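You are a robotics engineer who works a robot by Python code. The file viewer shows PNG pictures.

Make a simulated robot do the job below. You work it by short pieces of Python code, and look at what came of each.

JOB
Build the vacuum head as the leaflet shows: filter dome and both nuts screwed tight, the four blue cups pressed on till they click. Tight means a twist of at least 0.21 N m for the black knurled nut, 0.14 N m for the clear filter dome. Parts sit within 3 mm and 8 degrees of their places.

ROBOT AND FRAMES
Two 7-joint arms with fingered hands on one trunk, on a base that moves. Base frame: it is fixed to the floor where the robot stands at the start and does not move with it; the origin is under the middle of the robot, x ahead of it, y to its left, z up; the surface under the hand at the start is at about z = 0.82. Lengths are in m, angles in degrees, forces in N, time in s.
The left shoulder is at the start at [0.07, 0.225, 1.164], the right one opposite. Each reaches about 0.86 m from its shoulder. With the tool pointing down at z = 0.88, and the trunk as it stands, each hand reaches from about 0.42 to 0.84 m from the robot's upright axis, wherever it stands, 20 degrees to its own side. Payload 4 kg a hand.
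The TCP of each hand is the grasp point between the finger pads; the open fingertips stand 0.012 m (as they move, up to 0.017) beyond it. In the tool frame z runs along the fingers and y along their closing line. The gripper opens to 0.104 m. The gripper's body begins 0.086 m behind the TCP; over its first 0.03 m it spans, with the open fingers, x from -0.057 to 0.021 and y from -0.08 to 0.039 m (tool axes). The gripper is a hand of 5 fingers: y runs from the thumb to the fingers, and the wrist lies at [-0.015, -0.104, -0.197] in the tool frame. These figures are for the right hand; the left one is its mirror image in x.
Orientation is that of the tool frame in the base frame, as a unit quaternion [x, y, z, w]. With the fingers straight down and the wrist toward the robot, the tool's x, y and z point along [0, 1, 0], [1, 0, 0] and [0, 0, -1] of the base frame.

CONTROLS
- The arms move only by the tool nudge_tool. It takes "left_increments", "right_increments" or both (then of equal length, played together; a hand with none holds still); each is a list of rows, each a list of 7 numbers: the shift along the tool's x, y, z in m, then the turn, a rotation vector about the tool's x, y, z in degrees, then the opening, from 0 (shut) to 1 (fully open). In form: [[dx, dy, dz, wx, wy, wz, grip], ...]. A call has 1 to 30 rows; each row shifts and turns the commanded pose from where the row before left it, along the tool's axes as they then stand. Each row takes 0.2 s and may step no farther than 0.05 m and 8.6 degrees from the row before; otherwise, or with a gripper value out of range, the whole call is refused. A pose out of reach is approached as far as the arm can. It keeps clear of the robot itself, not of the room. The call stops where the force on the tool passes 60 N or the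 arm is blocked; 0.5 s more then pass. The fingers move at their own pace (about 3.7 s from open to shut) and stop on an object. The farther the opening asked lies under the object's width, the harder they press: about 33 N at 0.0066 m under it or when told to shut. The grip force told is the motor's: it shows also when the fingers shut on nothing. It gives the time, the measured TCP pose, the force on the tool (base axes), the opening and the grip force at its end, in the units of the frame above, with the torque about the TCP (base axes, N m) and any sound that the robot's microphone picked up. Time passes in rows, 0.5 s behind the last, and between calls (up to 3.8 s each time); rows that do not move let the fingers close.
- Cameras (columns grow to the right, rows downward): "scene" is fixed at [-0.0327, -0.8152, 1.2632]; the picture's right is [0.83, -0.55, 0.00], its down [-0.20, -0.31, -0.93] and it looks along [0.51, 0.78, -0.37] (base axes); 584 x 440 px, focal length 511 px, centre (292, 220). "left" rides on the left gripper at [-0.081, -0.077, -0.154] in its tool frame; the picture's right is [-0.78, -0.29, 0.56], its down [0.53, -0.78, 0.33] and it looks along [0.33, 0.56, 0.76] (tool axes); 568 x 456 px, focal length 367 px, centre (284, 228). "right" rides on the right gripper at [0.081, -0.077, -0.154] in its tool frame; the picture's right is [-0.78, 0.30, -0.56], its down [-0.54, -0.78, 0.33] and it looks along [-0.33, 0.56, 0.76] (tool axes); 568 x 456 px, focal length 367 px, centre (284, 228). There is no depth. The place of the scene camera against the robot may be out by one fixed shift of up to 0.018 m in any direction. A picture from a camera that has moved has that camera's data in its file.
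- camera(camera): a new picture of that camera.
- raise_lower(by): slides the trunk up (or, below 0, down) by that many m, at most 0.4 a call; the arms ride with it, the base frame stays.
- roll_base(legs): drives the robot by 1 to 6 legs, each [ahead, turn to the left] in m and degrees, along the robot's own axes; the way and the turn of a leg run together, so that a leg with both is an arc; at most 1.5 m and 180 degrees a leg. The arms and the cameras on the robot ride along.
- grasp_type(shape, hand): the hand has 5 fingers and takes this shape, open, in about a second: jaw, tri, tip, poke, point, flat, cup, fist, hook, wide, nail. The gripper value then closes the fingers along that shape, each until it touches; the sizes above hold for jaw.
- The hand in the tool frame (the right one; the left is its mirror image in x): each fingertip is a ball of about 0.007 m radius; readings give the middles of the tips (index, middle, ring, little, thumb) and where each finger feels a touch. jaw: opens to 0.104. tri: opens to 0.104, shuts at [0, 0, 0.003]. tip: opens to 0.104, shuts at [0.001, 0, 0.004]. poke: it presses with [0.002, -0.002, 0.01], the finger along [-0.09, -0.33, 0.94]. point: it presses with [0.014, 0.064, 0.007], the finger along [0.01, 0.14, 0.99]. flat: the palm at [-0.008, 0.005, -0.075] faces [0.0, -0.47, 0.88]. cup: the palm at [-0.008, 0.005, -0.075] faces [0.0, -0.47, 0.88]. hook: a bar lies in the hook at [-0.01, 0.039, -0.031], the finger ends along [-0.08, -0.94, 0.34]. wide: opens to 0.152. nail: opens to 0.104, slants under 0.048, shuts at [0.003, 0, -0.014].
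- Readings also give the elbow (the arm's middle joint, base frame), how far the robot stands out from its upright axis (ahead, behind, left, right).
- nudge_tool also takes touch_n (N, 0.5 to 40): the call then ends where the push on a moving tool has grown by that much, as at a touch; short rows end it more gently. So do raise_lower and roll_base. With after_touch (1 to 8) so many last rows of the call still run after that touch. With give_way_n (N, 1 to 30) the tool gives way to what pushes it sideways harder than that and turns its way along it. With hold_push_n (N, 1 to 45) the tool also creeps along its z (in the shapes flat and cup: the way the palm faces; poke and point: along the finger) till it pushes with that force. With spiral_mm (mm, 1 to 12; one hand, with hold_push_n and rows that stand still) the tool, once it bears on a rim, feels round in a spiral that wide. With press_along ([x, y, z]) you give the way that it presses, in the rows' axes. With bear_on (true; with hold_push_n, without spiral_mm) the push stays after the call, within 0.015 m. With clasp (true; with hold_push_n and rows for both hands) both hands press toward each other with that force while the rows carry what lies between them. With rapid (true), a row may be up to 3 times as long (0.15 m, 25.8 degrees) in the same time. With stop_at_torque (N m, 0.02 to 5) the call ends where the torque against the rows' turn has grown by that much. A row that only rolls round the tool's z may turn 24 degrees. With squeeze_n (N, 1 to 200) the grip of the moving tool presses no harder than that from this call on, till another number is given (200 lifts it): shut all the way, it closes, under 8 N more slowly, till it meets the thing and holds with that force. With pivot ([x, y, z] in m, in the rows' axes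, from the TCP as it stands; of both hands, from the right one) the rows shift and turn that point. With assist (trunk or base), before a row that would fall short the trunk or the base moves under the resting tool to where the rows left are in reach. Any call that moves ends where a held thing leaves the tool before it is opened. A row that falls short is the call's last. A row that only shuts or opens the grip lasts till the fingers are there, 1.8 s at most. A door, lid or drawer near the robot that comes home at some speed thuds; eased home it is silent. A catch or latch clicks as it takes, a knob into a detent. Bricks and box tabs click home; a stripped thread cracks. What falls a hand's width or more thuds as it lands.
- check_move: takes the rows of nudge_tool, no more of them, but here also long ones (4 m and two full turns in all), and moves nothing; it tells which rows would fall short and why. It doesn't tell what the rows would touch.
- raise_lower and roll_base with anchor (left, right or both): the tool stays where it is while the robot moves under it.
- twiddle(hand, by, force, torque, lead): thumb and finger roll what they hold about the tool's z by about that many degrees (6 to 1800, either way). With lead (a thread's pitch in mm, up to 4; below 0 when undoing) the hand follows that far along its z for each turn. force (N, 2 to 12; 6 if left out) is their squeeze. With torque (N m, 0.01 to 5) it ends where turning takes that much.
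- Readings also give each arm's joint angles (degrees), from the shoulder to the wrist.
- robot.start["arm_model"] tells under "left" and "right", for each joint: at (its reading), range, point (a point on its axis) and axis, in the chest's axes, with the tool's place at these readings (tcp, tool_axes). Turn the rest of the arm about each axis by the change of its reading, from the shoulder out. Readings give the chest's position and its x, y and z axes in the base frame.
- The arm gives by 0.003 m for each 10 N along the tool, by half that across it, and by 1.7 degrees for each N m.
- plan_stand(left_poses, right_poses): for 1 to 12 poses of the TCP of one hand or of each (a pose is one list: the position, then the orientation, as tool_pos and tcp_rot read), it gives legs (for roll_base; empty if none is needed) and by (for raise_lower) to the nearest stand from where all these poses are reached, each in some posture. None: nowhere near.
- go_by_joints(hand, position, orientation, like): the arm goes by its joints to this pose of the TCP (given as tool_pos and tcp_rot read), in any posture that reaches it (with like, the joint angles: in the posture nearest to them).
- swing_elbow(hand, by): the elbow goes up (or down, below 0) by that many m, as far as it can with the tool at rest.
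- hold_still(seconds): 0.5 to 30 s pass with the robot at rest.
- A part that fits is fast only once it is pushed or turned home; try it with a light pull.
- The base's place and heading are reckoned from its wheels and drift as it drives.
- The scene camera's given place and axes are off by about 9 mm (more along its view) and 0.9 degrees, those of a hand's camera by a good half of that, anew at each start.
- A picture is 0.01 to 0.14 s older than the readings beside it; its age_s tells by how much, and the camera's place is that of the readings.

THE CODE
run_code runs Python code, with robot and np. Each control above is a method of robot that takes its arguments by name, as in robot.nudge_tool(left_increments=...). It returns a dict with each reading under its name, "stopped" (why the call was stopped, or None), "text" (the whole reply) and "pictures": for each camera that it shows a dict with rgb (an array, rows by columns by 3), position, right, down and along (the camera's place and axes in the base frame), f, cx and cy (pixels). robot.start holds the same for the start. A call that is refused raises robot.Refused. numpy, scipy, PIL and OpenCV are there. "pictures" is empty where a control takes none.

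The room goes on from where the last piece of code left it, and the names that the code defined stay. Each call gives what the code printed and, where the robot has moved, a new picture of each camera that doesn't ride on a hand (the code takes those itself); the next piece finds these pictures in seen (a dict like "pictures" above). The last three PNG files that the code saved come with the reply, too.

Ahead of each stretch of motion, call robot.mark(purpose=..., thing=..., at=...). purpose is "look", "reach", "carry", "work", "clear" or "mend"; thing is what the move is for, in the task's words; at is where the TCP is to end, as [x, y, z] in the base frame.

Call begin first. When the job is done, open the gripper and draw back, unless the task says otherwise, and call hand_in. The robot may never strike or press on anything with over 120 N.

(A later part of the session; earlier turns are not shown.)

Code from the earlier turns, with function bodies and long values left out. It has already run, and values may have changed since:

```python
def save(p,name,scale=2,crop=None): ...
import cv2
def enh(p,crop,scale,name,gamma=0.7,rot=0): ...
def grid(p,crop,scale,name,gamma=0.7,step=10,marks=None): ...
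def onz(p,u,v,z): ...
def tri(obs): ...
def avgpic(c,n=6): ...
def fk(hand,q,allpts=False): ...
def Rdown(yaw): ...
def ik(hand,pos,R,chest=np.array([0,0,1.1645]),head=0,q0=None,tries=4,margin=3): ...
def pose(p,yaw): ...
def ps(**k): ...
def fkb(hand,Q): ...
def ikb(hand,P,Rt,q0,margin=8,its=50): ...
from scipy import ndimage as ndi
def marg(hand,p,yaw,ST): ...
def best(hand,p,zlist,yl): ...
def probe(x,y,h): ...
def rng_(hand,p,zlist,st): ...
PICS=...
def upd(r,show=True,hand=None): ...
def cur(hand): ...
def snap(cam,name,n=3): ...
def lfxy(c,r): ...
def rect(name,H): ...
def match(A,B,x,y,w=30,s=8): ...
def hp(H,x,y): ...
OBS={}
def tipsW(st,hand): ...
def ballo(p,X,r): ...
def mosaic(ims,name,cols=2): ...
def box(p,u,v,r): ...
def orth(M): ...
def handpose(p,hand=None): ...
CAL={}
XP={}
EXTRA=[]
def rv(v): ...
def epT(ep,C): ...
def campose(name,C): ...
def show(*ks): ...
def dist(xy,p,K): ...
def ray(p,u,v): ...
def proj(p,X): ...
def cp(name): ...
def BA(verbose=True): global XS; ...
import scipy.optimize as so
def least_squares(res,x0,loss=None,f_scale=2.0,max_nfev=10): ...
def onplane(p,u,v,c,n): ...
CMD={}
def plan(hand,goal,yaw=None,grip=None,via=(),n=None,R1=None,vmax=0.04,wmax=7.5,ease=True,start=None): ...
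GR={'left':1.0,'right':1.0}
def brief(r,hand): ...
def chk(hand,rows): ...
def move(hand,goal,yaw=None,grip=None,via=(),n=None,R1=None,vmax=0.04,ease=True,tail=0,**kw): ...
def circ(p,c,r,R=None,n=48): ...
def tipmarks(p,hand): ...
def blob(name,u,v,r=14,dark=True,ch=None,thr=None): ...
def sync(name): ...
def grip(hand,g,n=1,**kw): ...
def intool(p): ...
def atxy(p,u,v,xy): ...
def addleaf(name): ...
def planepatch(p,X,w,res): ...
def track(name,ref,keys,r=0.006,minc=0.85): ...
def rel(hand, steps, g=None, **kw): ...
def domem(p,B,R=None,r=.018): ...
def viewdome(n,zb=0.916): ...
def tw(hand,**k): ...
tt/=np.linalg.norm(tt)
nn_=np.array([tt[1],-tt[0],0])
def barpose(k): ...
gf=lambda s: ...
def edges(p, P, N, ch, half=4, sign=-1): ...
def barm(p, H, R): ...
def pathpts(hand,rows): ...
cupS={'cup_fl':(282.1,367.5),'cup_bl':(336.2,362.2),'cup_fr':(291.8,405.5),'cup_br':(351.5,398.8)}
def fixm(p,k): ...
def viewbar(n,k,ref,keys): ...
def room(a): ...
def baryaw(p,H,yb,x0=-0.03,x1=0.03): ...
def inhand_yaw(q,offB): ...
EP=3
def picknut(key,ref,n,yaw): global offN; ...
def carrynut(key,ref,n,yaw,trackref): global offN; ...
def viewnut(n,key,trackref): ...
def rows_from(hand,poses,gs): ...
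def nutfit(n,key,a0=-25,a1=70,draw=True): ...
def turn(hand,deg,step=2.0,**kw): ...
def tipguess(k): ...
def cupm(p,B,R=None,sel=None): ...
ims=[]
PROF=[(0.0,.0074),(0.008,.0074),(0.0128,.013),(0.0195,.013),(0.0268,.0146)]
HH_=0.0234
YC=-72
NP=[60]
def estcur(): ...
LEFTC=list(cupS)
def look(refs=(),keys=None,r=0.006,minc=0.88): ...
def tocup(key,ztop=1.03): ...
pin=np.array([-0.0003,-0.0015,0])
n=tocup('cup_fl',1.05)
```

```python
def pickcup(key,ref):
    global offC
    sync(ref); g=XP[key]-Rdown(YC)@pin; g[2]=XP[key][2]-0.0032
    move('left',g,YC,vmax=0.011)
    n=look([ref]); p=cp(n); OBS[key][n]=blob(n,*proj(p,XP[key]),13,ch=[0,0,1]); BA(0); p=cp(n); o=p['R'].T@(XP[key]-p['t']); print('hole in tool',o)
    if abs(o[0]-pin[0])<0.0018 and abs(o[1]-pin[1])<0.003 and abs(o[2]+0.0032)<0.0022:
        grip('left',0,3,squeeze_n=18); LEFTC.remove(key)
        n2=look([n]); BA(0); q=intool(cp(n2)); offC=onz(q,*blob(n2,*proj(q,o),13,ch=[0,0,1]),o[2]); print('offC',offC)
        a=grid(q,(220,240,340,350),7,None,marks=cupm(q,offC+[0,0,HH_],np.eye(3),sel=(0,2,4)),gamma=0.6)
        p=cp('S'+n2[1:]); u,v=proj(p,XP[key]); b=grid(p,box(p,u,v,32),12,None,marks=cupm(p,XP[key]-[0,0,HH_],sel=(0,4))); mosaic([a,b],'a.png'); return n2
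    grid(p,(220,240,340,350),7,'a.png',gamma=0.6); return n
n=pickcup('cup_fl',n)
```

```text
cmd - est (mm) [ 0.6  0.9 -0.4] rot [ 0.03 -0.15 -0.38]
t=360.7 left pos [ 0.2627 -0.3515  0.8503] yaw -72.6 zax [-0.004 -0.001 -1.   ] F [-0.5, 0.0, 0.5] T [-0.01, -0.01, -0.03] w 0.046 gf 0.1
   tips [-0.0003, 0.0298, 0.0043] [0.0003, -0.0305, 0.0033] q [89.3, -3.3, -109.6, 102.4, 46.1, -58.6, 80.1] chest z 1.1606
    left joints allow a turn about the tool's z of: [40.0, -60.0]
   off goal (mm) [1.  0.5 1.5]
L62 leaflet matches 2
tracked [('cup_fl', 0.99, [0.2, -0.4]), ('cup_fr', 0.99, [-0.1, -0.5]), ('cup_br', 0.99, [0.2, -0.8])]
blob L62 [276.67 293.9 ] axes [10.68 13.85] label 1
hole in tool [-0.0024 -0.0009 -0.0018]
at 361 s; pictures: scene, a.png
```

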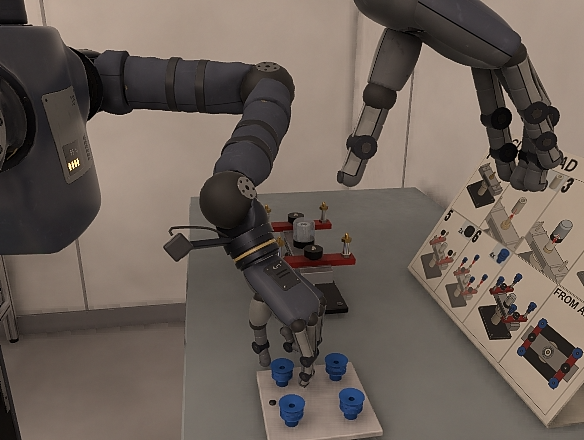

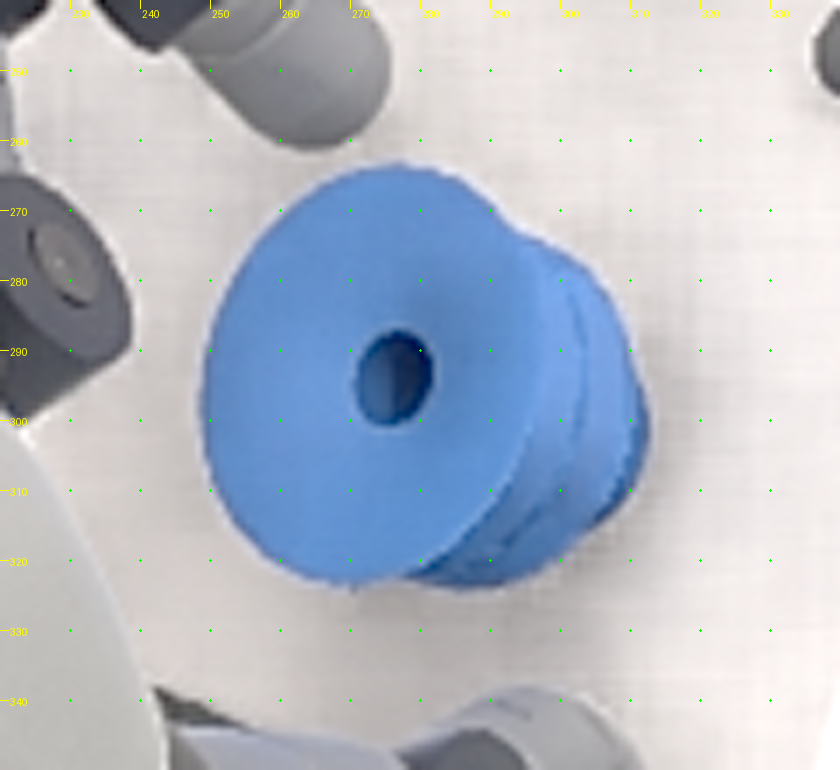

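```python
def pinchcup(key,n):
    global offC
    p=cp(n); o=p['R'].T@(XP[key]-p['t']); d=(o-pin-[0,0,-0.0032])*0.8; d[1]=0 if abs(d[1])<0.0012 else d[1]
    if np.abs(d).max()<0.001: d*=0
    r=robot.nudge_tool(left_increments=[[float(x) for x in d]+[0,0,0,0.38 if d.any() else 0]]+[[0,0,0,0,0,0,0]]*3,squeeze_n=18); upd(r,False); GR['left']=0; CMD['left']=None; brief(r,'left'); LEFTC.remove(key)
    n2=look([n]); BA(0); p=cp(n2); o=p['R'].T@(XP[key]-p['t']); q=intool(p); offC=onz(q,*blob(n2,*proj(q,o),13,ch=[0,0,1]),o[2]); print('was',o,'offC',offC)
    a=grid(q,(220,240,340,350),7,None,marks=cupm(q,offC+[0,0,HH_],np.eye(3),sel=(0,2,4)),gamma=0.6)
    p=cp('S'+n2[1:]); u,v=proj(p,XP[key]); b=grid(p,box(p,u,v,32),12,None,marks=cupm(p,XP[key]-[0,0,HH_],sel=(0,4))); mosaic([a,b],'a.png'); return n2
n=pinchcup('cup_fl',n)
```

```text
t=362.9 left pos [ 0.2604 -0.3506  0.8482] yaw -72.6 zax [-0.002 -0.    -1.   ] F [0.8, 0.5, 0.1] T [0.05, -0.02, -0.02] w 0.0231 gf 17.9
   tips [-0.001, 0.0154, 0.0026] [0.0004, -0.0198, 0.003] q [86.3, -3.0, -108.3, 101.8, 44.4, -60.1, 78.5] chest z 1.166
    left_mean force: [0.52, 0.14, 0.03]
    left_touch: [[-0.0021, 0.0119, 0.0026], -, -, -, [-0.0011, -0.0142, 0.002]]
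    right_mean force: [0.1, -0.26, 0.09]
    left joints allow a turn about the tool's z of: [40.0, -60.0]
L63 leaflet matches 2
tracked [('cup_fr', 0.99, [-0.6, 0.7]), ('cup_br', 0.99, [-0.7, 0.6])]
blob L63 [274.17 293.96] axes [11.14 13.98] label 1
was [-0.0007 -0.0012 -0.0032] offC [-0.0018 -0.0009 -0.0032]
at 363 s; pictures: scene, a.png
```

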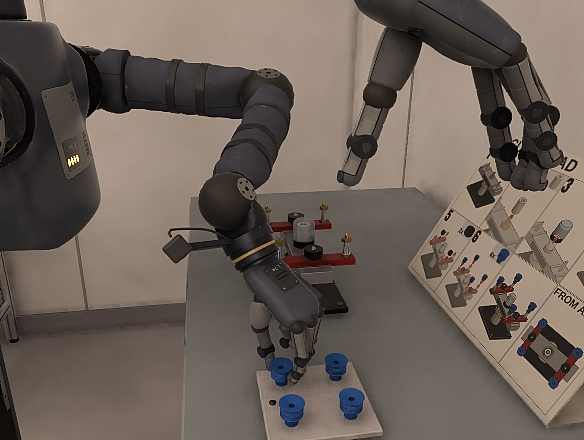

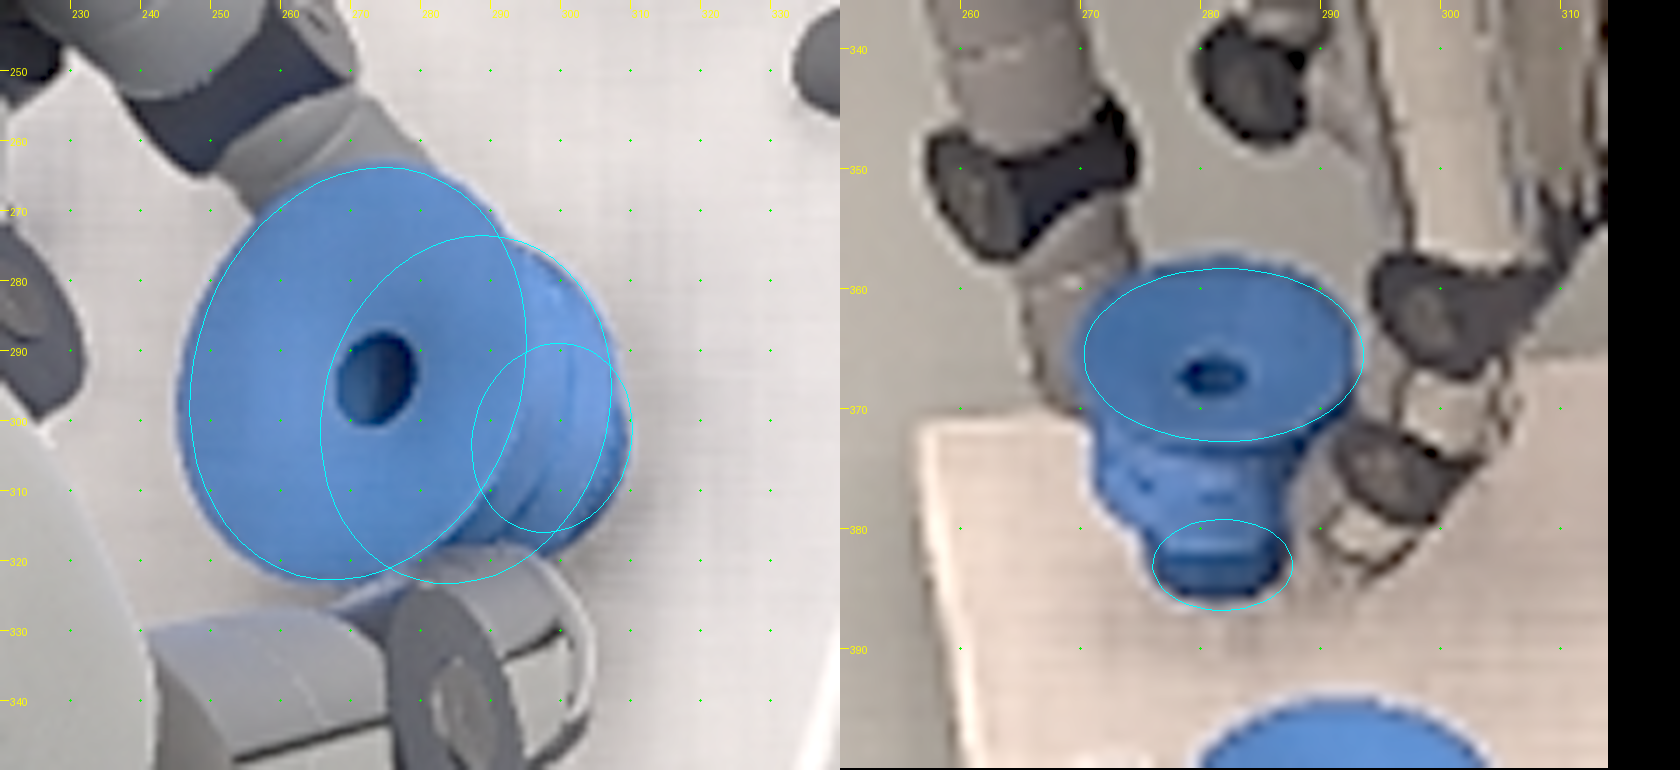

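```python
def carrycup(post,ref,gap=0.016,yaw=-78,zc=1.03,Rin=None):
    sync(ref); p0=CMD['left'][0]; s=XP[post]; R1=Rdown(yaw) if Rin is None else Rdown(yaw)@Rin.T
    bot=offC+(np.array([0,0,HH_]) if Rin is None else Rin[:,2]*HH_)
    g=s+[0,0,gap]-R1@bot
    robot.mark(purpose='carry',thing='blue cup',at=[float(g[0]),float(g[1]),0.968])
    m=p0+0.25*(g-p0); m[2]=zc
    kw=dict(via=[[p0[0],p0[1],0.95],m,[g[0],g[1],zc+0.015]],R1=R1)
    rows,_=plan('left',g,None,0,**kw); t=chk('left',rows+[[0,0,0.035,0,0,0,0]]); print(len(rows),t.split('\n')[0]); PP=pathpts('left',rows)
    print(np.round(np.c_[(PP-XP['spigot'])@nn_,(PP-XP['spigot'])@tt,PP[:,2]],3).tolist())
    if not t.startswith('every'): return
    move('left',g,None,0,**kw); n=look(['L43']); BA(0); p=cp(n); save(p,'b.png',1.5)
    B=p['t']+p['R']@bot; R=p['R'] if Rin is None else p['R']@Rin; print(n,'est',p['t'],'to nipple',XP[post]-B)
    a=grid(p,(230,245,350,355),7,None,marks=cupm(p,B,R,sel=(0,2,4))+[circ(p,XP[post],.002)],gamma=0.6); p=cp('S'+n[1:]); u,v=proj(p,B); b=grid(p,box(p,u,v,27),14,None,marks=cupm(p,B,R,sel=(0,4))+[circ(p,XP[post],.002)]); mosaic([a,b],'a.png'); return n
nprev=n
n=carrycup('Ln',n)
```

```text
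cmd - est (mm) None rot None
14 every row is in reach
[[-0.074, -0.246, 0.862], [-0.074, -0.246, 0.888], [-0.074, -0.242, 0.928], [-0.072, -0.227, 0.964], [-0.071, -0.202, 0.994], [-0.068, -0.168, 1.014], [-0.066, -0.13, 1.026], [-0.063, -0.091, 1.033], [-0.06, -0.052, 1.037], [-0.057, -0.013, 1.039], [-0.054, 0.027, 1.039], [-0.052, 0.065, 1.031], [-0.051, 0.075, 1.008], [-0.051, 0.075, 0.995]]
t=366.2 left pos [ 0.4122 -0.0693  0.9936] yaw -78.1 zax [-0.     0.004 -1.   ] F [0.9, -0.1, 0.0] T [0.0, -0.03, -0.01] w 0.0228 gf 18.1
   tips [-0.001, 0.0154, 0.0026] [-0.0006, -0.0203, 0.0024] q [89.3, 64.7, -82.2, 137.8, 78.9, -61.7, 27.4] chest z 1.1625
    left_touch: [[-0.0019, 0.0124, 0.0029], -, -, -, [-0.0017, -0.0152, 0.0022]]
    left joints allow a turn about the tool's z of: [210.0, -20.0]
   off goal (mm) [-1.4 -1.3 -1. ]
L64 leaflet matches 30
tracked [('scr_fl', 0.97, [-0.4, 1.1]), ('tray_b', 0.99, [-0.4, 1.6]), ('studR', 0.89, [-0.7, 1.3])]
L64 est [ 0.4115 -0.0682  0.9934] to nipple [ 0.002   0.0001 -0.0148]
at 366 s; pictures: scene, b.png, a.png
```

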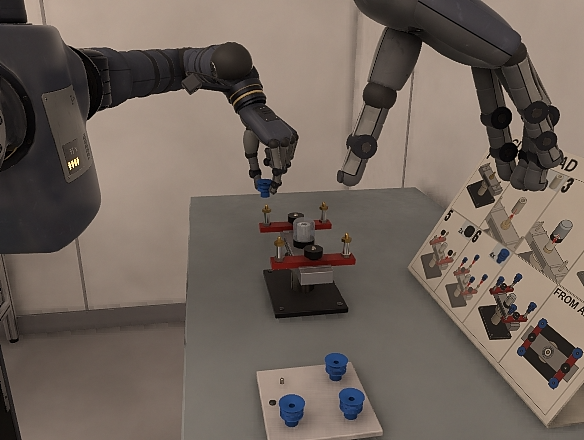

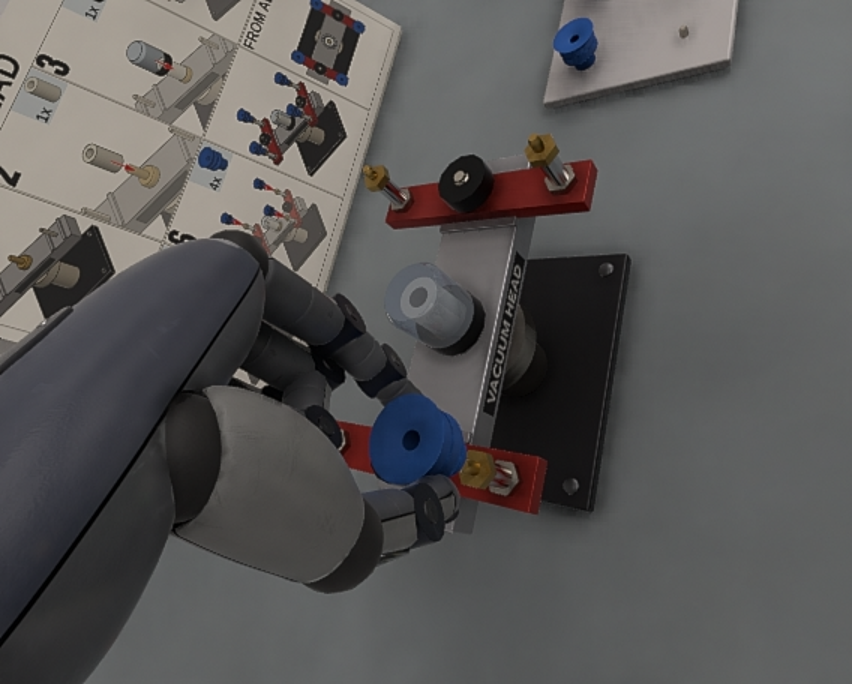

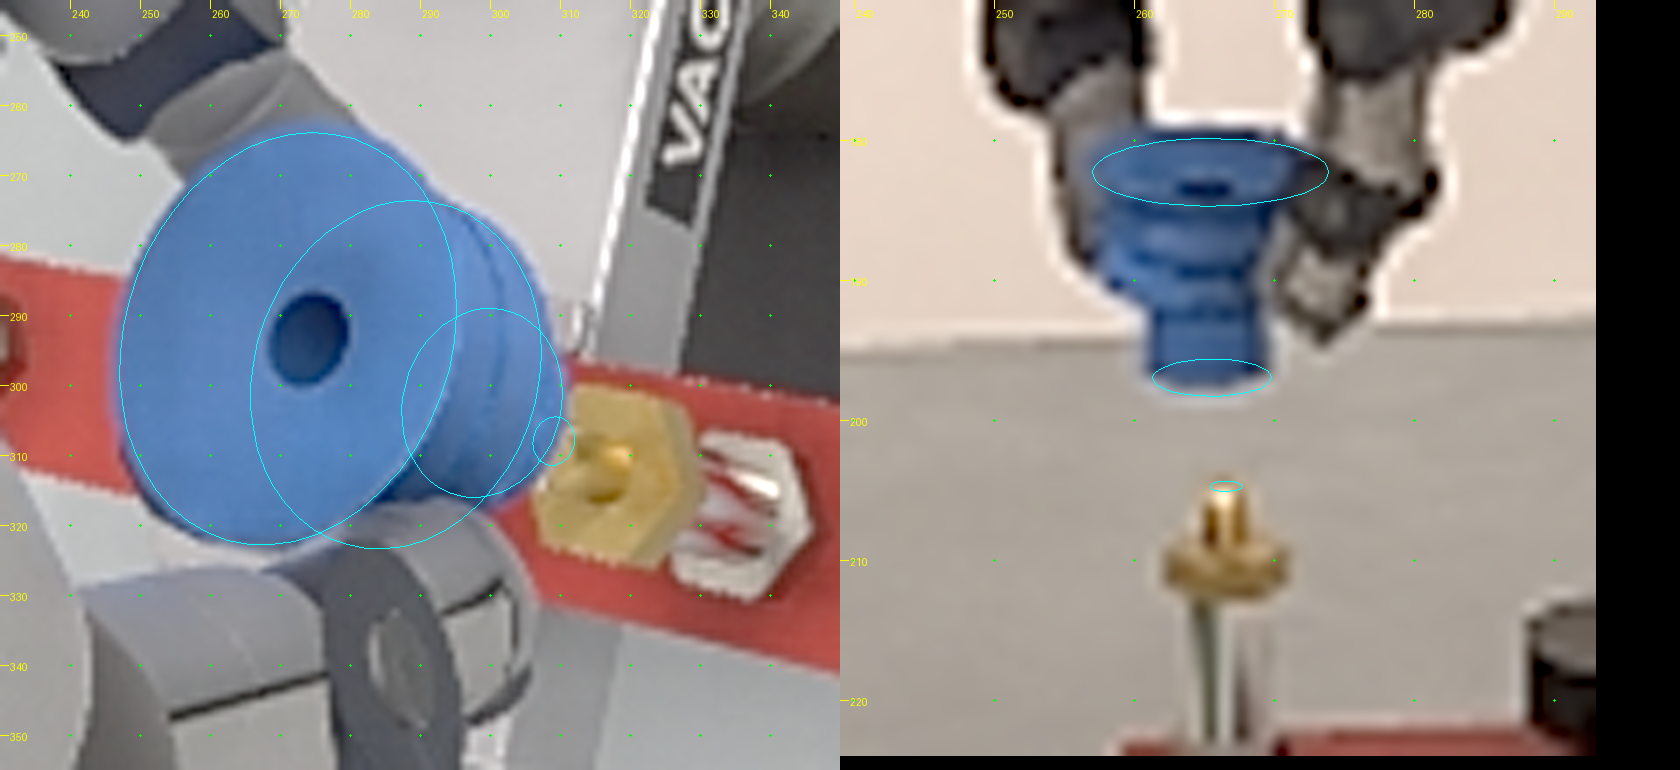

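```python
def cupedge(n,uv):
    p=PICS[n]; x0,y0,x1,y1=box(p,uv[0],uv[1],48 if n[0]=='L' else 24); im=np.asarray(p['rgb']).astype(np.float32)
    a=cv2.resize(im[y0:y1,x0:x1],None,fx=4,fy=4,interpolation=cv2.INTER_CUBIC); bl=(a[...,2]-a[...,0])/(a[...,2]+a[...,0]+6)
    m=ndi.binary_fill_holes(bl>0.22); lab,_=ndi.label(m); m=lab==lab[int((uv[1]-y0)*4),int((uv[0]-x0)*4)]
    c=max(cv2.findContours(m.astype(np.uint8),cv2.RETR_EXTERNAL,cv2.CHAIN_APPROX_NONE)[0],key=len)[:,0].astype(float)
    c=ndi.gaussian_filter1d(c,4,axis=0,mode='wrap'); tg=np.roll(c,-3,0)-np.roll(c,3,0); nr=np.c_[-tg[:,1],tg[:,0]]; nr/=np.linalg.norm(nr,axis=1,keepdims=True)
    if ((c-c.mean(0))*nr).sum()<0: nr=-nr
    c=((c+.5)/4+[x0,y0])[::4]; nr=nr[::4]; s=np.arange(-2,2.01,.1); Q=c[:,None]+s[None,:,None]*nr[:,None]
    v=ndi.map_coordinates(im[...,0],[Q[...,1]-.5,Q[...,0]-.5],order=3); d=ndi.gaussian_filter1d(v,4,axis=1,order=1,mode='nearest')*10; i=d.argmax(1)
    ok=(d.max(1)>7)&(i>2)&(i<len(s)-3); return Q[np.arange(len(c)),i][ok]
def rays(p,uv):
    d=p['along']+np.outer((uv[:,0]-p['cx'])/p['f'],p['right'])+np.outer((uv[:,1]-p['cy'])/p['f'],p['down']); return d/np.linalg.norm(d,axis=1,keepdims=True)
def sil(p,D,B,ax,pr):
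    # pr (mm): r_neck,h1,r1,h2,r2,h3,r3,h_hole ; result in pixels
    hs=np.r_[np.linspace(0,8,9),pr[1]-.7,pr[1]+.7,pr[3]-.7,pr[3]+.7,pr[5]-.8,pr[5]]/1e3; rs=np.r_[[pr[0]]*9,pr[2],pr[2],pr[4],pr[4],pr[6],pr[6]]/1e3
    o=p['position']-B; da=D@ax; t=(hs[None]-o@ax)/da[:,None]; X=o+t[...,None]*D[:,None]-hs[None,:,None]*ax; rr=np.linalg.norm(X,axis=2); u=X/rr[...,None]
    sc=np.abs(da)[:,None]/np.sqrt(da[:,None]**2+np.einsum('nhk,nk->nh',u,D)**2)
    return ((rr-rs)*sc/t*p['f']).min(1)
cal=[]
for n_,k in [('L61','cup_fl'),('L62','cup_fl'),('L61','cup_fr'),('L61','cup_br'),('L32','cup_fl'),('L32','cup_br'),('S0','cup_fl'),('S0','cup_fr'),('S0','cup_br'),('S0','cup_bl')]:
    p=cp(n_); cal.append((p,rays(p,cupedge(n_,proj(p,XP[k]))),XP[k].copy()))
def f(x): return np.concatenate([sil(p,D,X-[0,0,x[7]/1e3],np.array([0,0,1.]),x) for p,D,X in cal])
o=so.least_squares(f,[7.4,12.8,13,19.5,13,26.8,14.6,23.4],loss='cauchy',f_scale=0.3); PR=o.x; print(PR,np.median(np.abs(o.fun)))
HH_=PR[7]/1e3; PROF=[(0,PR[0]/1e3),(.008,PR[0]/1e3),(PR[1]/1e3,PR[2]/1e3),(PR[3]/1e3,PR[4]/1e3),(PR[5]/1e3,PR[6]/1e3)]
def fitcup(n,o0=None,post=None,H0=None,draw=True):
    p=cp(n); ps_=cp('S'+n[1:]); H0=p['t']+p['R']@o0 if H0 is None else H0
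    hu=blob(n,*proj(p,H0),13,ch=[0,0,1]); E1=cupedge(n,hu); E2=cupedge('S'+n[1:],proj(ps_,H0-[0,0,.012])); D1,D2=rays(p,E1),rays(ps_,E2)
    def un(x): ax=np.array([x[3]/100,x[4]/100,1]); ax/=np.linalg.norm(ax); H=H0+x[:3]/1e3; return H,H-ax*HH_,ax
    def f(x): H,B,ax=un(x); return np.r_[sil(p,D1,B,ax,PR),0.5*sil(ps_,D2,B,ax,PR),np.tile(proj(p,H)-hu,5),x[2]*0.5]
    o=so.least_squares(f,np.zeros(5),loss='cauchy',f_scale=1.0); o=so.least_squares(f,o.x,loss='cauchy',f_scale=0.25); H,B,ax=un(o.x)
    print('cup bottom',B,'tilt deg',np.round(np.degrees(ax[:2]),1),'hole in tool',p['R'].T@(H-p['t']),'bottom in tool',p['R'].T@(B-p['t']),'res %.2f'%np.median(np.abs(o.fun)))
    if post: print('to nipple (mm)',np.round((XP[post]-B)*1e3,1))
    xx=np.cross([0,1,0],-ax); xx/=np.linalg.norm(xx); R=np.stack([xx,np.cross(-ax,xx),-ax],1)
    if draw:
        ex=lambda p:[circ(p,XP[post],.002),circ(p,XP[post]-[0,0,.0098],.008)] if post else []
        a=grid(p,box(p,*proj(p,B),55),7,None,marks=cupm(p,B,R,sel=(0,2,4))+ex(p),gamma=0.6); u,v=proj(ps_,B); b=grid(ps_,box(ps_,u,v-4,24),16,None,marks=cupm(ps_,B,R,sel=(0,4))+ex(ps_)); mosaic([a,b],'a.png')
    return B,ax
fitcup('L62',np.array([-0.0024,-0.0009,-0.0018]),draw=False)
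track('L64','L43',['Rn','Rf'],r=0.004,minc=0.8); BA(0)
B,ax=fitcup('L64',offC,'Ln')
```

```text
[ 7.8748 12.6258 13.3618 19.8678 13.3301 26.9896 14.786  23.2854] 0.17223753835206185
blob L62 [276.67 293.9 ] axes [10.68 13.85] label 1
cup bottom [ 0.261  -0.3505  0.8287] tilt deg [0.3 0. ] hole in tool [-0.0022 -0.001  -0.002 ] bottom in tool [-0.0023 -0.001   0.0213] res 0.11
tracked []
blob L64 [274.29 293.28] axes [11.1  13.92] label 1
cup bottom [ 0.409  -0.0668  0.9748] tilt deg [-1.1 -0.9] hole in tool [-0.0027 -0.0017 -0.0047] bottom in tool [-0.0022 -0.0019  0.0186] res 0.18
to nipple (mm) [  2.7  -0.7 -16.4]
at 366 s; pictures: a.png
```

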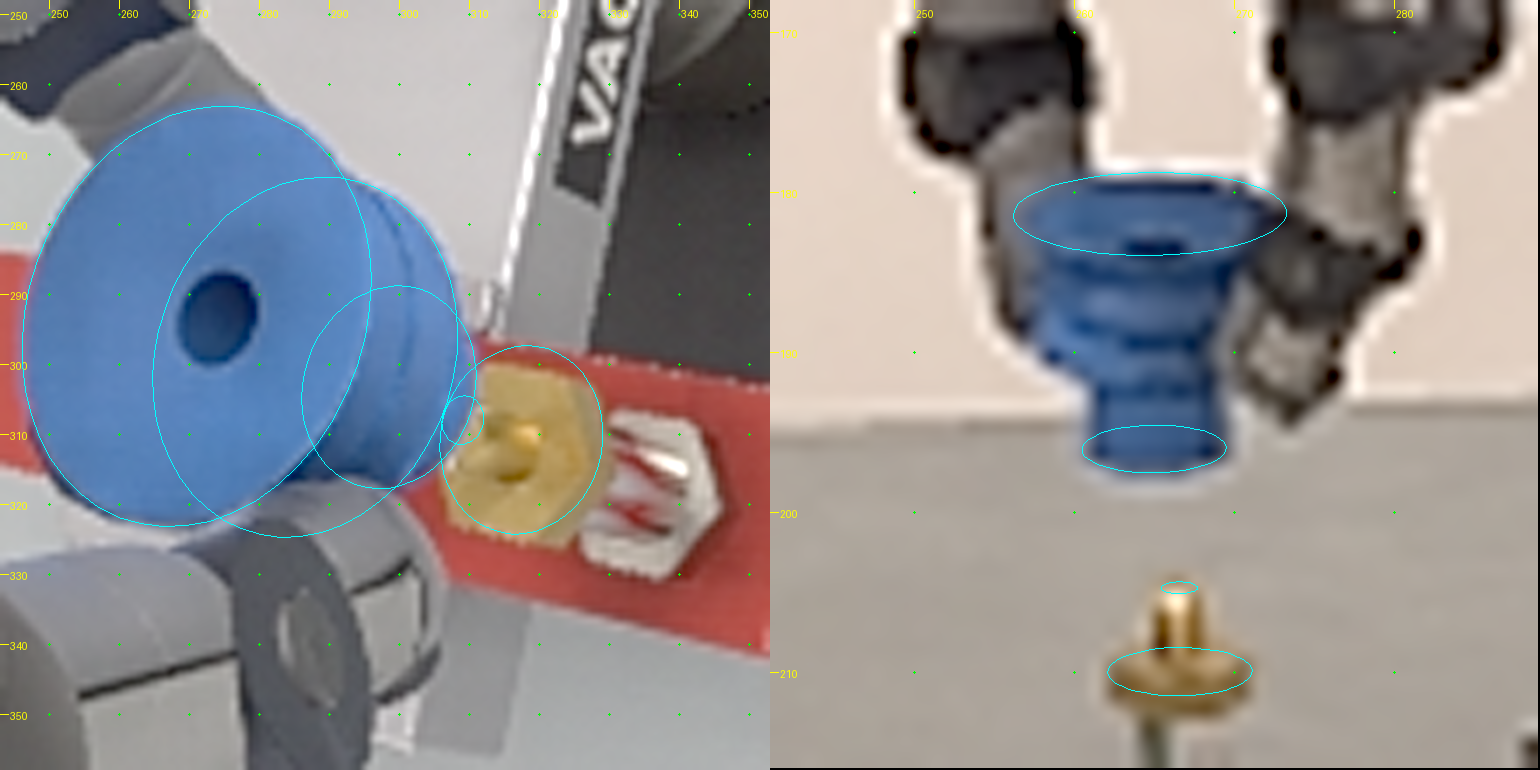

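```python
p=cp('L28'); hx=atxy(p,336.5,228.5,XP['Ln']); print(hx,XP['Ln'])
p=cp('L64'); ims=[grid(p,(298,293,338,333),16,None,gamma=1.2,step=5)]
for k in ['Rn','Rf']:
    u,v=proj(p,XP[k]); ims.append(grid(p,box(p,u+3,v+6,16),16,None,gamma=1,step=5,marks=[circ(p,XP[k],.002)]))
mosaic(ims,'a.png',3)
ims=[]
for n_ in ['L51','L52']:
    p=cp(n_); u,v=proj(p,XP['Ln']); ims.append(grid(p,box(p,u+5,v+3,20),14,None,gamma=1,step=5,marks=[circ(p,XP['Ln'],.002)]))
p=cp('S64'); ims.append(grid(p,(314,196,334,216),24,None,gamma=1.1,step=5))
mosaic(ims,'b.png',3)
print(onz(cp('L64'),315.4,312.3,hx[2]))
```

```text
[ 0.4122 -0.0675  0.9499] [ 0.4116 -0.0675  0.9584]
[ 0.4124 -0.0665  0.9499]
at 366 s; pictures: a.png, b.png
```

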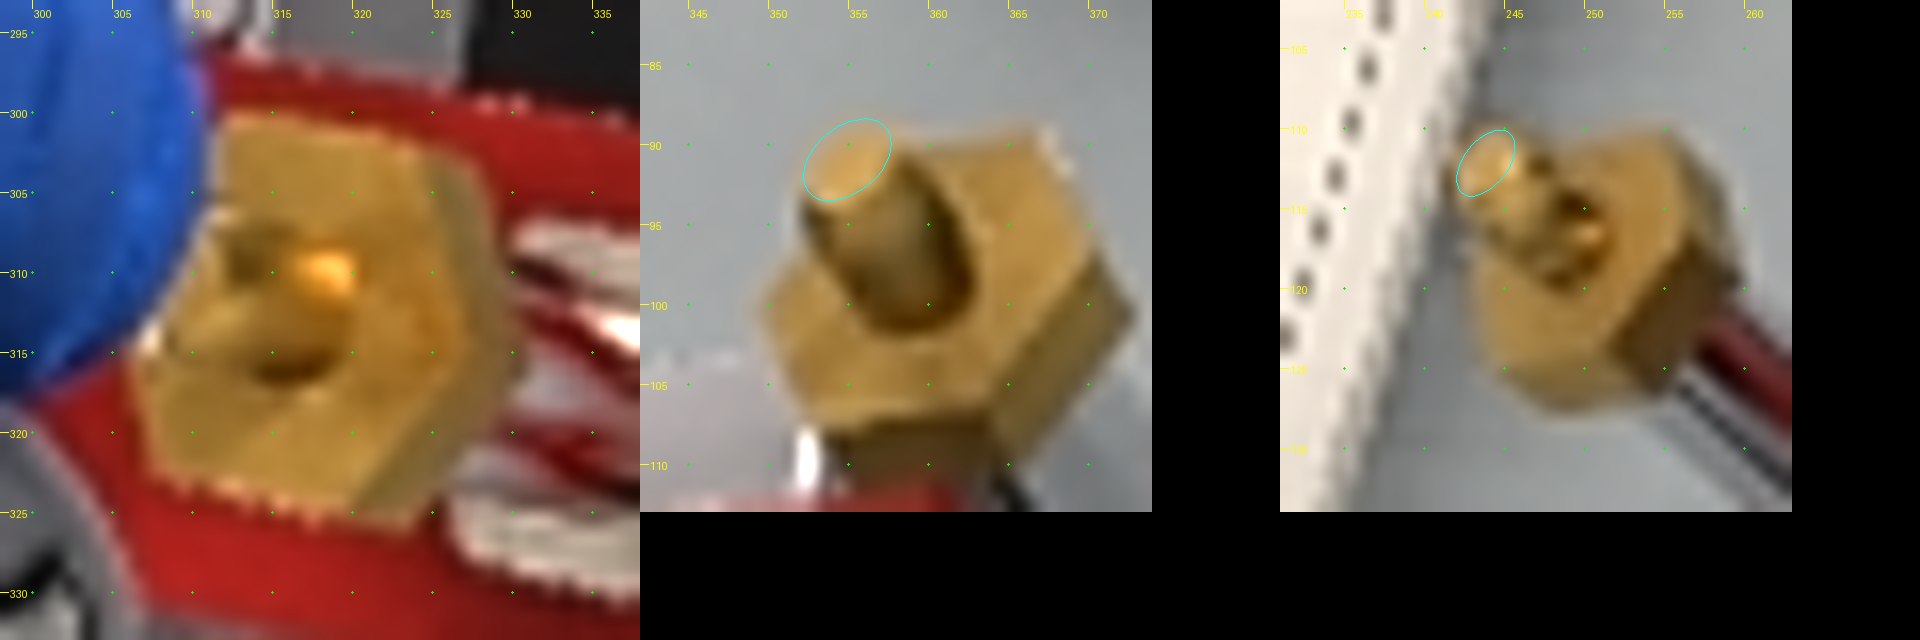

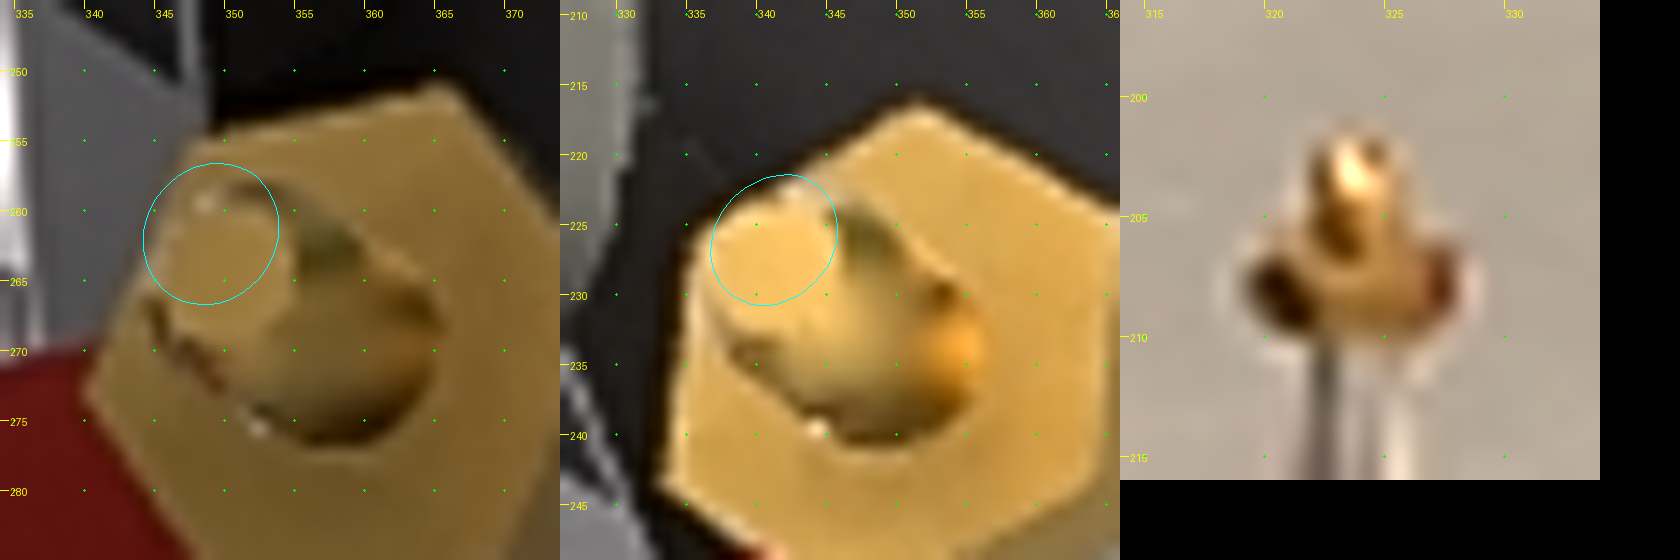

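```python
OBS['Ln']={'L51':(350,264.2),'L52':(341,227.8),'S64':(266.5,204.5)}
OBS['Ln_hex']={'L64':(315.7,312.4),'L52':(349.6,234.0),'S64':(266.4,209.5)}
OBS['Rn']['L64']=(355.2,91.4); OBS['Rf']['L64']=(244.0,112.3)
OBS['studL']['L51']=(268.3,293.5); OBS['studL']['L52']=(268.4,293.8)
EXTRA.append(lambda D:(D['Ln']-D['Ln_hex'])[:2]/1e-4)
BA(1); show('Ln','Ln_hex','Rn','Rf','studL','studR')
B,ax=fitcup('L64',offC,'Ln',draw=False)
def approach(post,n,B,gap=0.002):
    sync(n); d=XP[post]-B+[0,0,gap]; p=cp(n); global offC; offC=p['R'].T@(B+ax*HH_-p['t'])
    rel('left',[[d[0]*.5,d[1]*.5,d[2]*.2],[d[0]*.5,d[1]*.5,d[2]*.3],[0,0,d[2]*.3],[0,0,d[2]*.2]])
    n2=look([n]); BA(0); return (n2,)+fitcup(n2,offC,post)
n,B,ax=approach('Ln','L64',B)
```

```text
L1 rms 0.13 [('plate_fr', [0.0, 1.0])]
cost 141.37170988177127
scene [  0.7  16.1 -11.3   6.2 -17.8  -9.6] +- [0.5 0.5 0.5 0.5 0.7 0.6]
left [-4.3 -1.3  2.3 -0.7 -1.7 -9.8] +- [0.2 0.2 0.3 0.5 0.6 0.6]
right [-1.4  6.3  0.4  4.9 -9.1  0.3] +- [0.6 0.6 0.5 1.4 1.2 1.5]
('K', 'scene') [ 0. -0. -0.  0.] +- [0. 0. 0. 0.]
('K', 'left') [-0. -0. -0. -0.] +- [0. 0. 0. 0.]
('K', 'right') [ 0.  0.  0. -0.] +- [0. 0. 0. 0.]
('ep', 0) [-0.4  0.7 -4.2] +- [0.5 0.9 1.3]
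('ep', 2) [0.2 0.2 1. ] +- [0.7 4.5 5.2]
('ep', 3) [-0.8 -1.6  6. ] +- [0.2 0.3 0.5]
Ln [ 0.4121 -0.0666  0.9583] [0.3 0.3 0.5]
Ln_hex [ 0.4121 -0.0666  0.9499] [0.3 0.3 0.5]
Rn [ 0.3512 -0.2032  0.9583] [0.3 0.4 0.5]
Rf [ 0.4455 -0.247   0.9581] [0.3 0.3 0.4]
studL [ 0.4601 -0.0888  0.9379] [0.2 0.2 0.4]
studR [ 0.3989 -0.2258  0.938 ] [0.2 0.2 0.4]
blob L64 [274.29 293.28] axes [11.1  13.92] label 1
cup bottom [ 0.4089 -0.0668  0.9748] tilt deg [-1.1 -0.9] hole in tool [-0.0027 -0.0017 -0.0046] bottom in tool [-0.0022 -0.0019  0.0186] res 0.18
to nipple (mm) [  3.2   0.2 -16.5]
cmd - est (mm) [2.1 0.3 1.1] rot [-0.17  0.06 -0.21]
t=367.4 left pos [ 0.4166 -0.0691  0.9799] yaw -78.1 zax [-0.     0.004 -1.   ] F [-0.4, -0.2, 0.2] T [0.01, 0.0, 0.03] w 0.0226 gf 18.0
   tips [-0.0006, 0.0154, 0.0035] [-0.0019, -0.0206, 0.0024] q [87.2, 64.9, -83.2, 137.3, 76.5, -60.2, 26.9] chest z 1.1625
    left_touch: [[-0.0024, 0.0134, 0.0027], -, -, -, [-0.0029, -0.0153, 0.0019]]
    left joints allow a turn about the tool's z of: [210.0, -30.0]
L65 leaflet matches 29
tracked [('scr_fl', 0.99, [-0.3, 0.2]), ('tray_b', 0.99, [-0.3, 0.6]), ('studR', 0.95, [-0.1, 0.2])]
blob L65 [274.86 291.86] axes [10.87 13.92] label 1
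cup bottom [ 0.4126 -0.0676  0.9611] tilt deg [-0.6 -2.1] hole in tool [-0.0032 -0.0008 -0.0045] bottom in tool [-0.0028 -0.0016  0.0188] res 0.24
to nipple (mm) [-0.6  1.  -2.8]
at 367 s; pictures: scene, a.png
```

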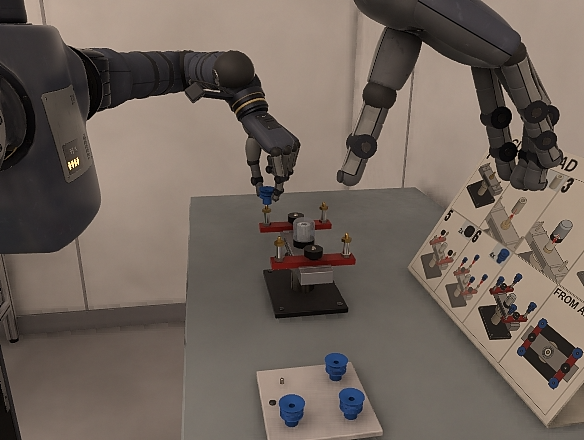

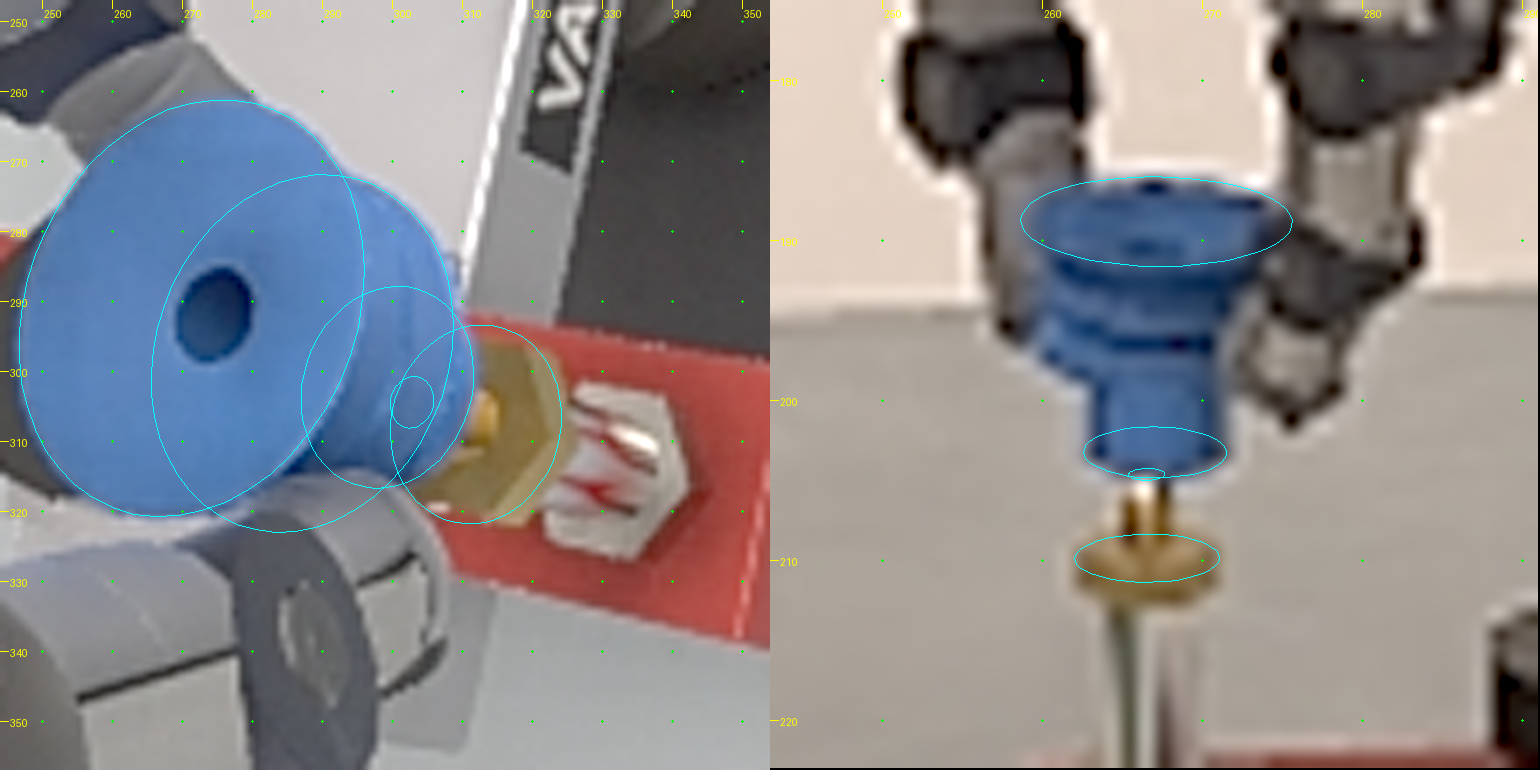

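```python
def seat(post,n,B):
    sync(n); d=XP[post]-B; p=cp(n); global offC; offC=p['R'].T@(B+ax*HH_-p['t'])
    rel('left',[[d[0]*.9,d[1]*.9,-0.0006]]+[[0,0,-0.001]]*int(round(-d[2]*1e3+11)),touch_n=3)
    n2=look([n]); BA(0); return (n2,)+fitcup(n2,offC,post)
n,B,ax=seat('Ln',n,B)
```

```text
cmd - est (mm) None rot None
t=370.7 left pos [ 0.4158 -0.0685  0.9691] yaw -78.2 zax [ 0.002  0.    -1.   ] F [-0.9, 0.5, 0.2] T [-0.08, -0.03, -0.01] w 0.0221 gf 17.9
   tips [-0.0006, 0.0154, 0.0035] [-0.0003, -0.0203, 0.0024] q [85.6, 65.2, -84.0, 137.6, 74.3, -59.1, 27.1] chest z 1.1625
    left_touch: [[-0.002, 0.0117, 0.004], -, -, -, [-0.0025, -0.0146, 0.0017]]
    left joints allow a turn about the tool's z of: [210.0, -20.0]
    heard: snap
    stopped in row 14 (left hand): the force on the tool changed by as much as was asked; the commanded pose now lies on the row's line, as far along as the tool got
   STOPPED: stopped in row 14 (left hand): the force on the tool changed by as much as was asked; the commanded pose now lies on the row's line, as far along as the tool got
L66 leaflet matches 26
tracked [('scr_fl', 0.97, [0.0, -0.7]), ('tray_b', 0.99, [-0.2, -1.3]), ('studR', 0.95, [0.0, -0.9])]
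blob L66 [274.45 293.17] axes [11.02 13.83] label 1
cup bottom [ 0.4119 -0.0663  0.9508] tilt deg [ 0.2 -0.6] hole in tool [-0.0028 -0.0015 -0.0049] bottom in tool [-0.0029 -0.0018  0.0184] res 0.23
to nipple (mm) [ 0.2 -0.3  7.6]
at 371 s; pictures: scene, a.png
```

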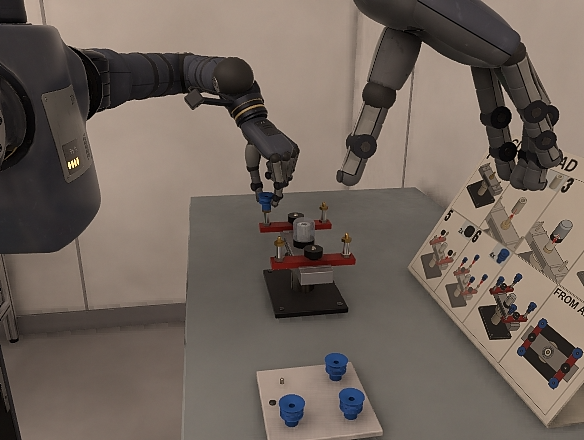

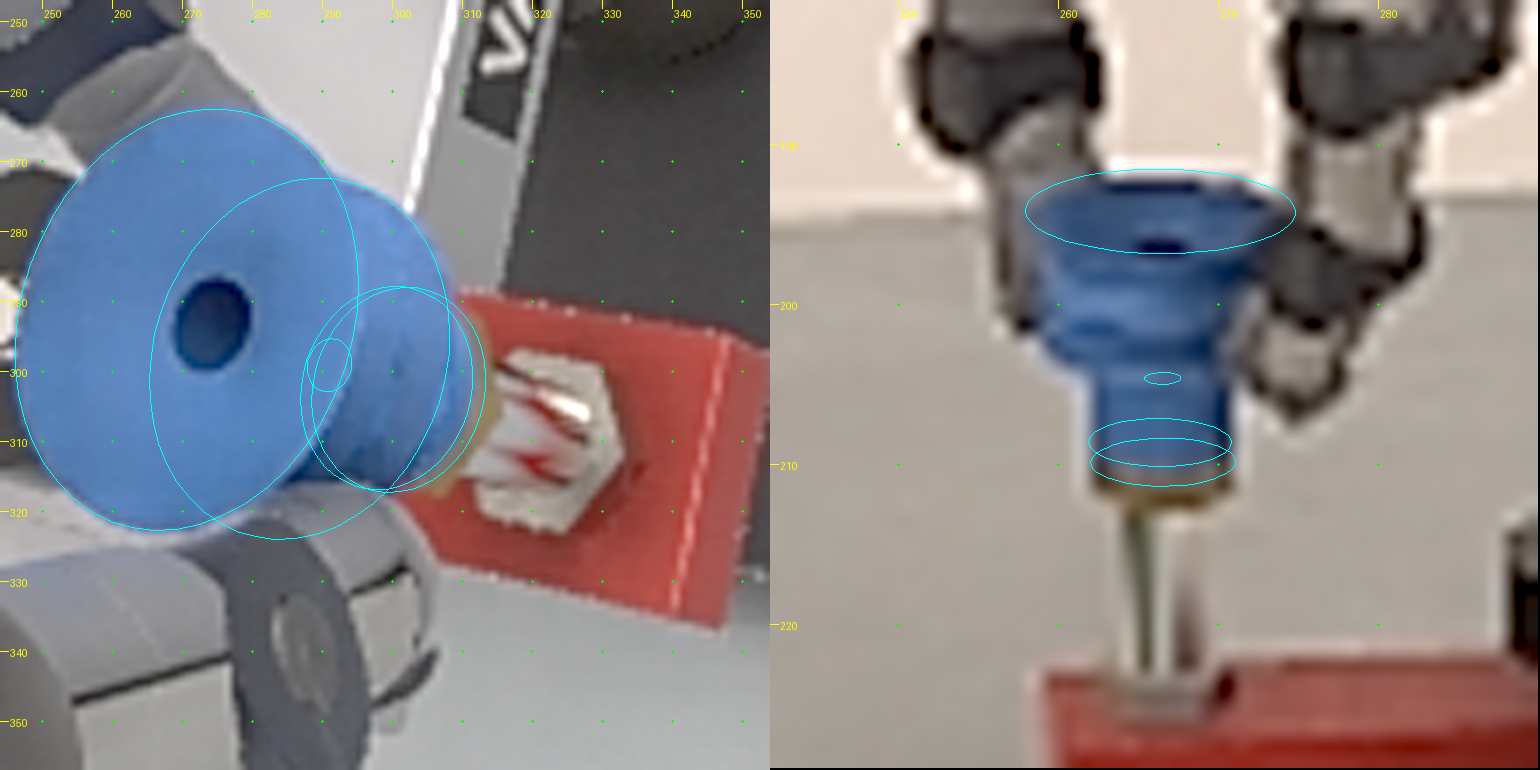

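```python
robot.mark(purpose='work',thing='blue cup',at=[0.416,-0.068,0.968])
Z3=[0,0,0]
rel('left',[[0,0,-0.001]]*3+[Z3]*2)
n2=look([n]); BA(0); fitcup(n2,offC,'Ln',draw=False)
rel('left',[[0,0,0.0015]]*2+[[0,0,0.0006]]*2+[Z3]*2)
n=look([n2]); BA(0); B,ax=fitcup(n,offC,'Ln')
```

```text
t=371.7 left pos [ 0.4159 -0.0683  0.9686] yaw -78.2 zax [ 0.004 -0.002 -1.   ] F [-1.0, -0.4, 5.2] T [-0.07, 0.01, -0.04] w 0.0221 gf 17.6
   tips [-0.0009, 0.0155, 0.0024] [-0.0003, -0.0203, 0.0024] q [85.4, 65.5, -84.0, 137.7, 74.1, -58.8, 26.9] chest z 1.1604
    left_mean force: [-1.35, -0.46, 4.3]
    left_touch: [[-0.0019, 0.0126, 0.0025], -, -, -, [-0.0021, -0.0152, 0.0017]]
    right_mean force: [0.19, 0.02, -0.07]
    left joints allow a turn about the tool's z of: [210.0, -20.0]
L67 leaflet matches 27
tracked [('scr_fl', 0.98, [0.0, -0.1]), ('tray_b', 0.99, [-0.1, -0.3]), ('studR', 0.98, [-0.0, -0.2])]
blob L67 [273.84 292.94] axes [10.9  14.02] label 1
cup bottom [ 0.4119 -0.0662  0.9509] tilt deg [ 0.1 -0.2] hole in tool [-0.0029 -0.0015 -0.0055] bottom in tool [-0.0029 -0.0017  0.0178] res 0.26
to nipple (mm) [ 0.2 -0.4  7.5]
t=373.0 left pos [ 0.4154 -0.0683  0.9692] yaw -78.2 zax [ 0.002  0.    -1.   ] F [-0.7, -0.4, -1.8] T [-0.07, -0.01, -0.06] w 0.0217 gf 18.0
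   tips [0.0005, 0.0158, 0.004] [-0.0003, -0.0203, 0.0024] q [85.5, 65.3, -83.8, 137.7, 74.3, -59.1, 27.0] chest z 1.1608
    left_mean force: [-0.68, -0.6, -2.7]
    left_touch: [[-0.0004, 0.013, 0.0028], -, -, -, [-0.0024, -0.0149, 0.0018]]
    right_mean force: [-0.01, -0.25, -0.2]
    left joints allow a turn about the tool's z of: [210.0, -20.0]
L68 leaflet matches 26
tracked [('scr_fl', 0.98, [-0.3, 0.0]), ('tray_b', 0.99, [-0.4, -0.2]), ('studR', 0.96, [-0.3, 0.1])]
blob L68 [273.89 293.46] axes [11.04 14.01] label 1
cup bottom [ 0.4118 -0.0661  0.9506] tilt deg [ 0.5 -0.4] hole in tool [-0.0024 -0.0013 -0.0048] bottom in tool [-0.0026 -0.0015  0.0185] res 0.27
to nipple (mm) [ 0.3 -0.5  7.7]
at 373 s; pictures: scene, a.png
```

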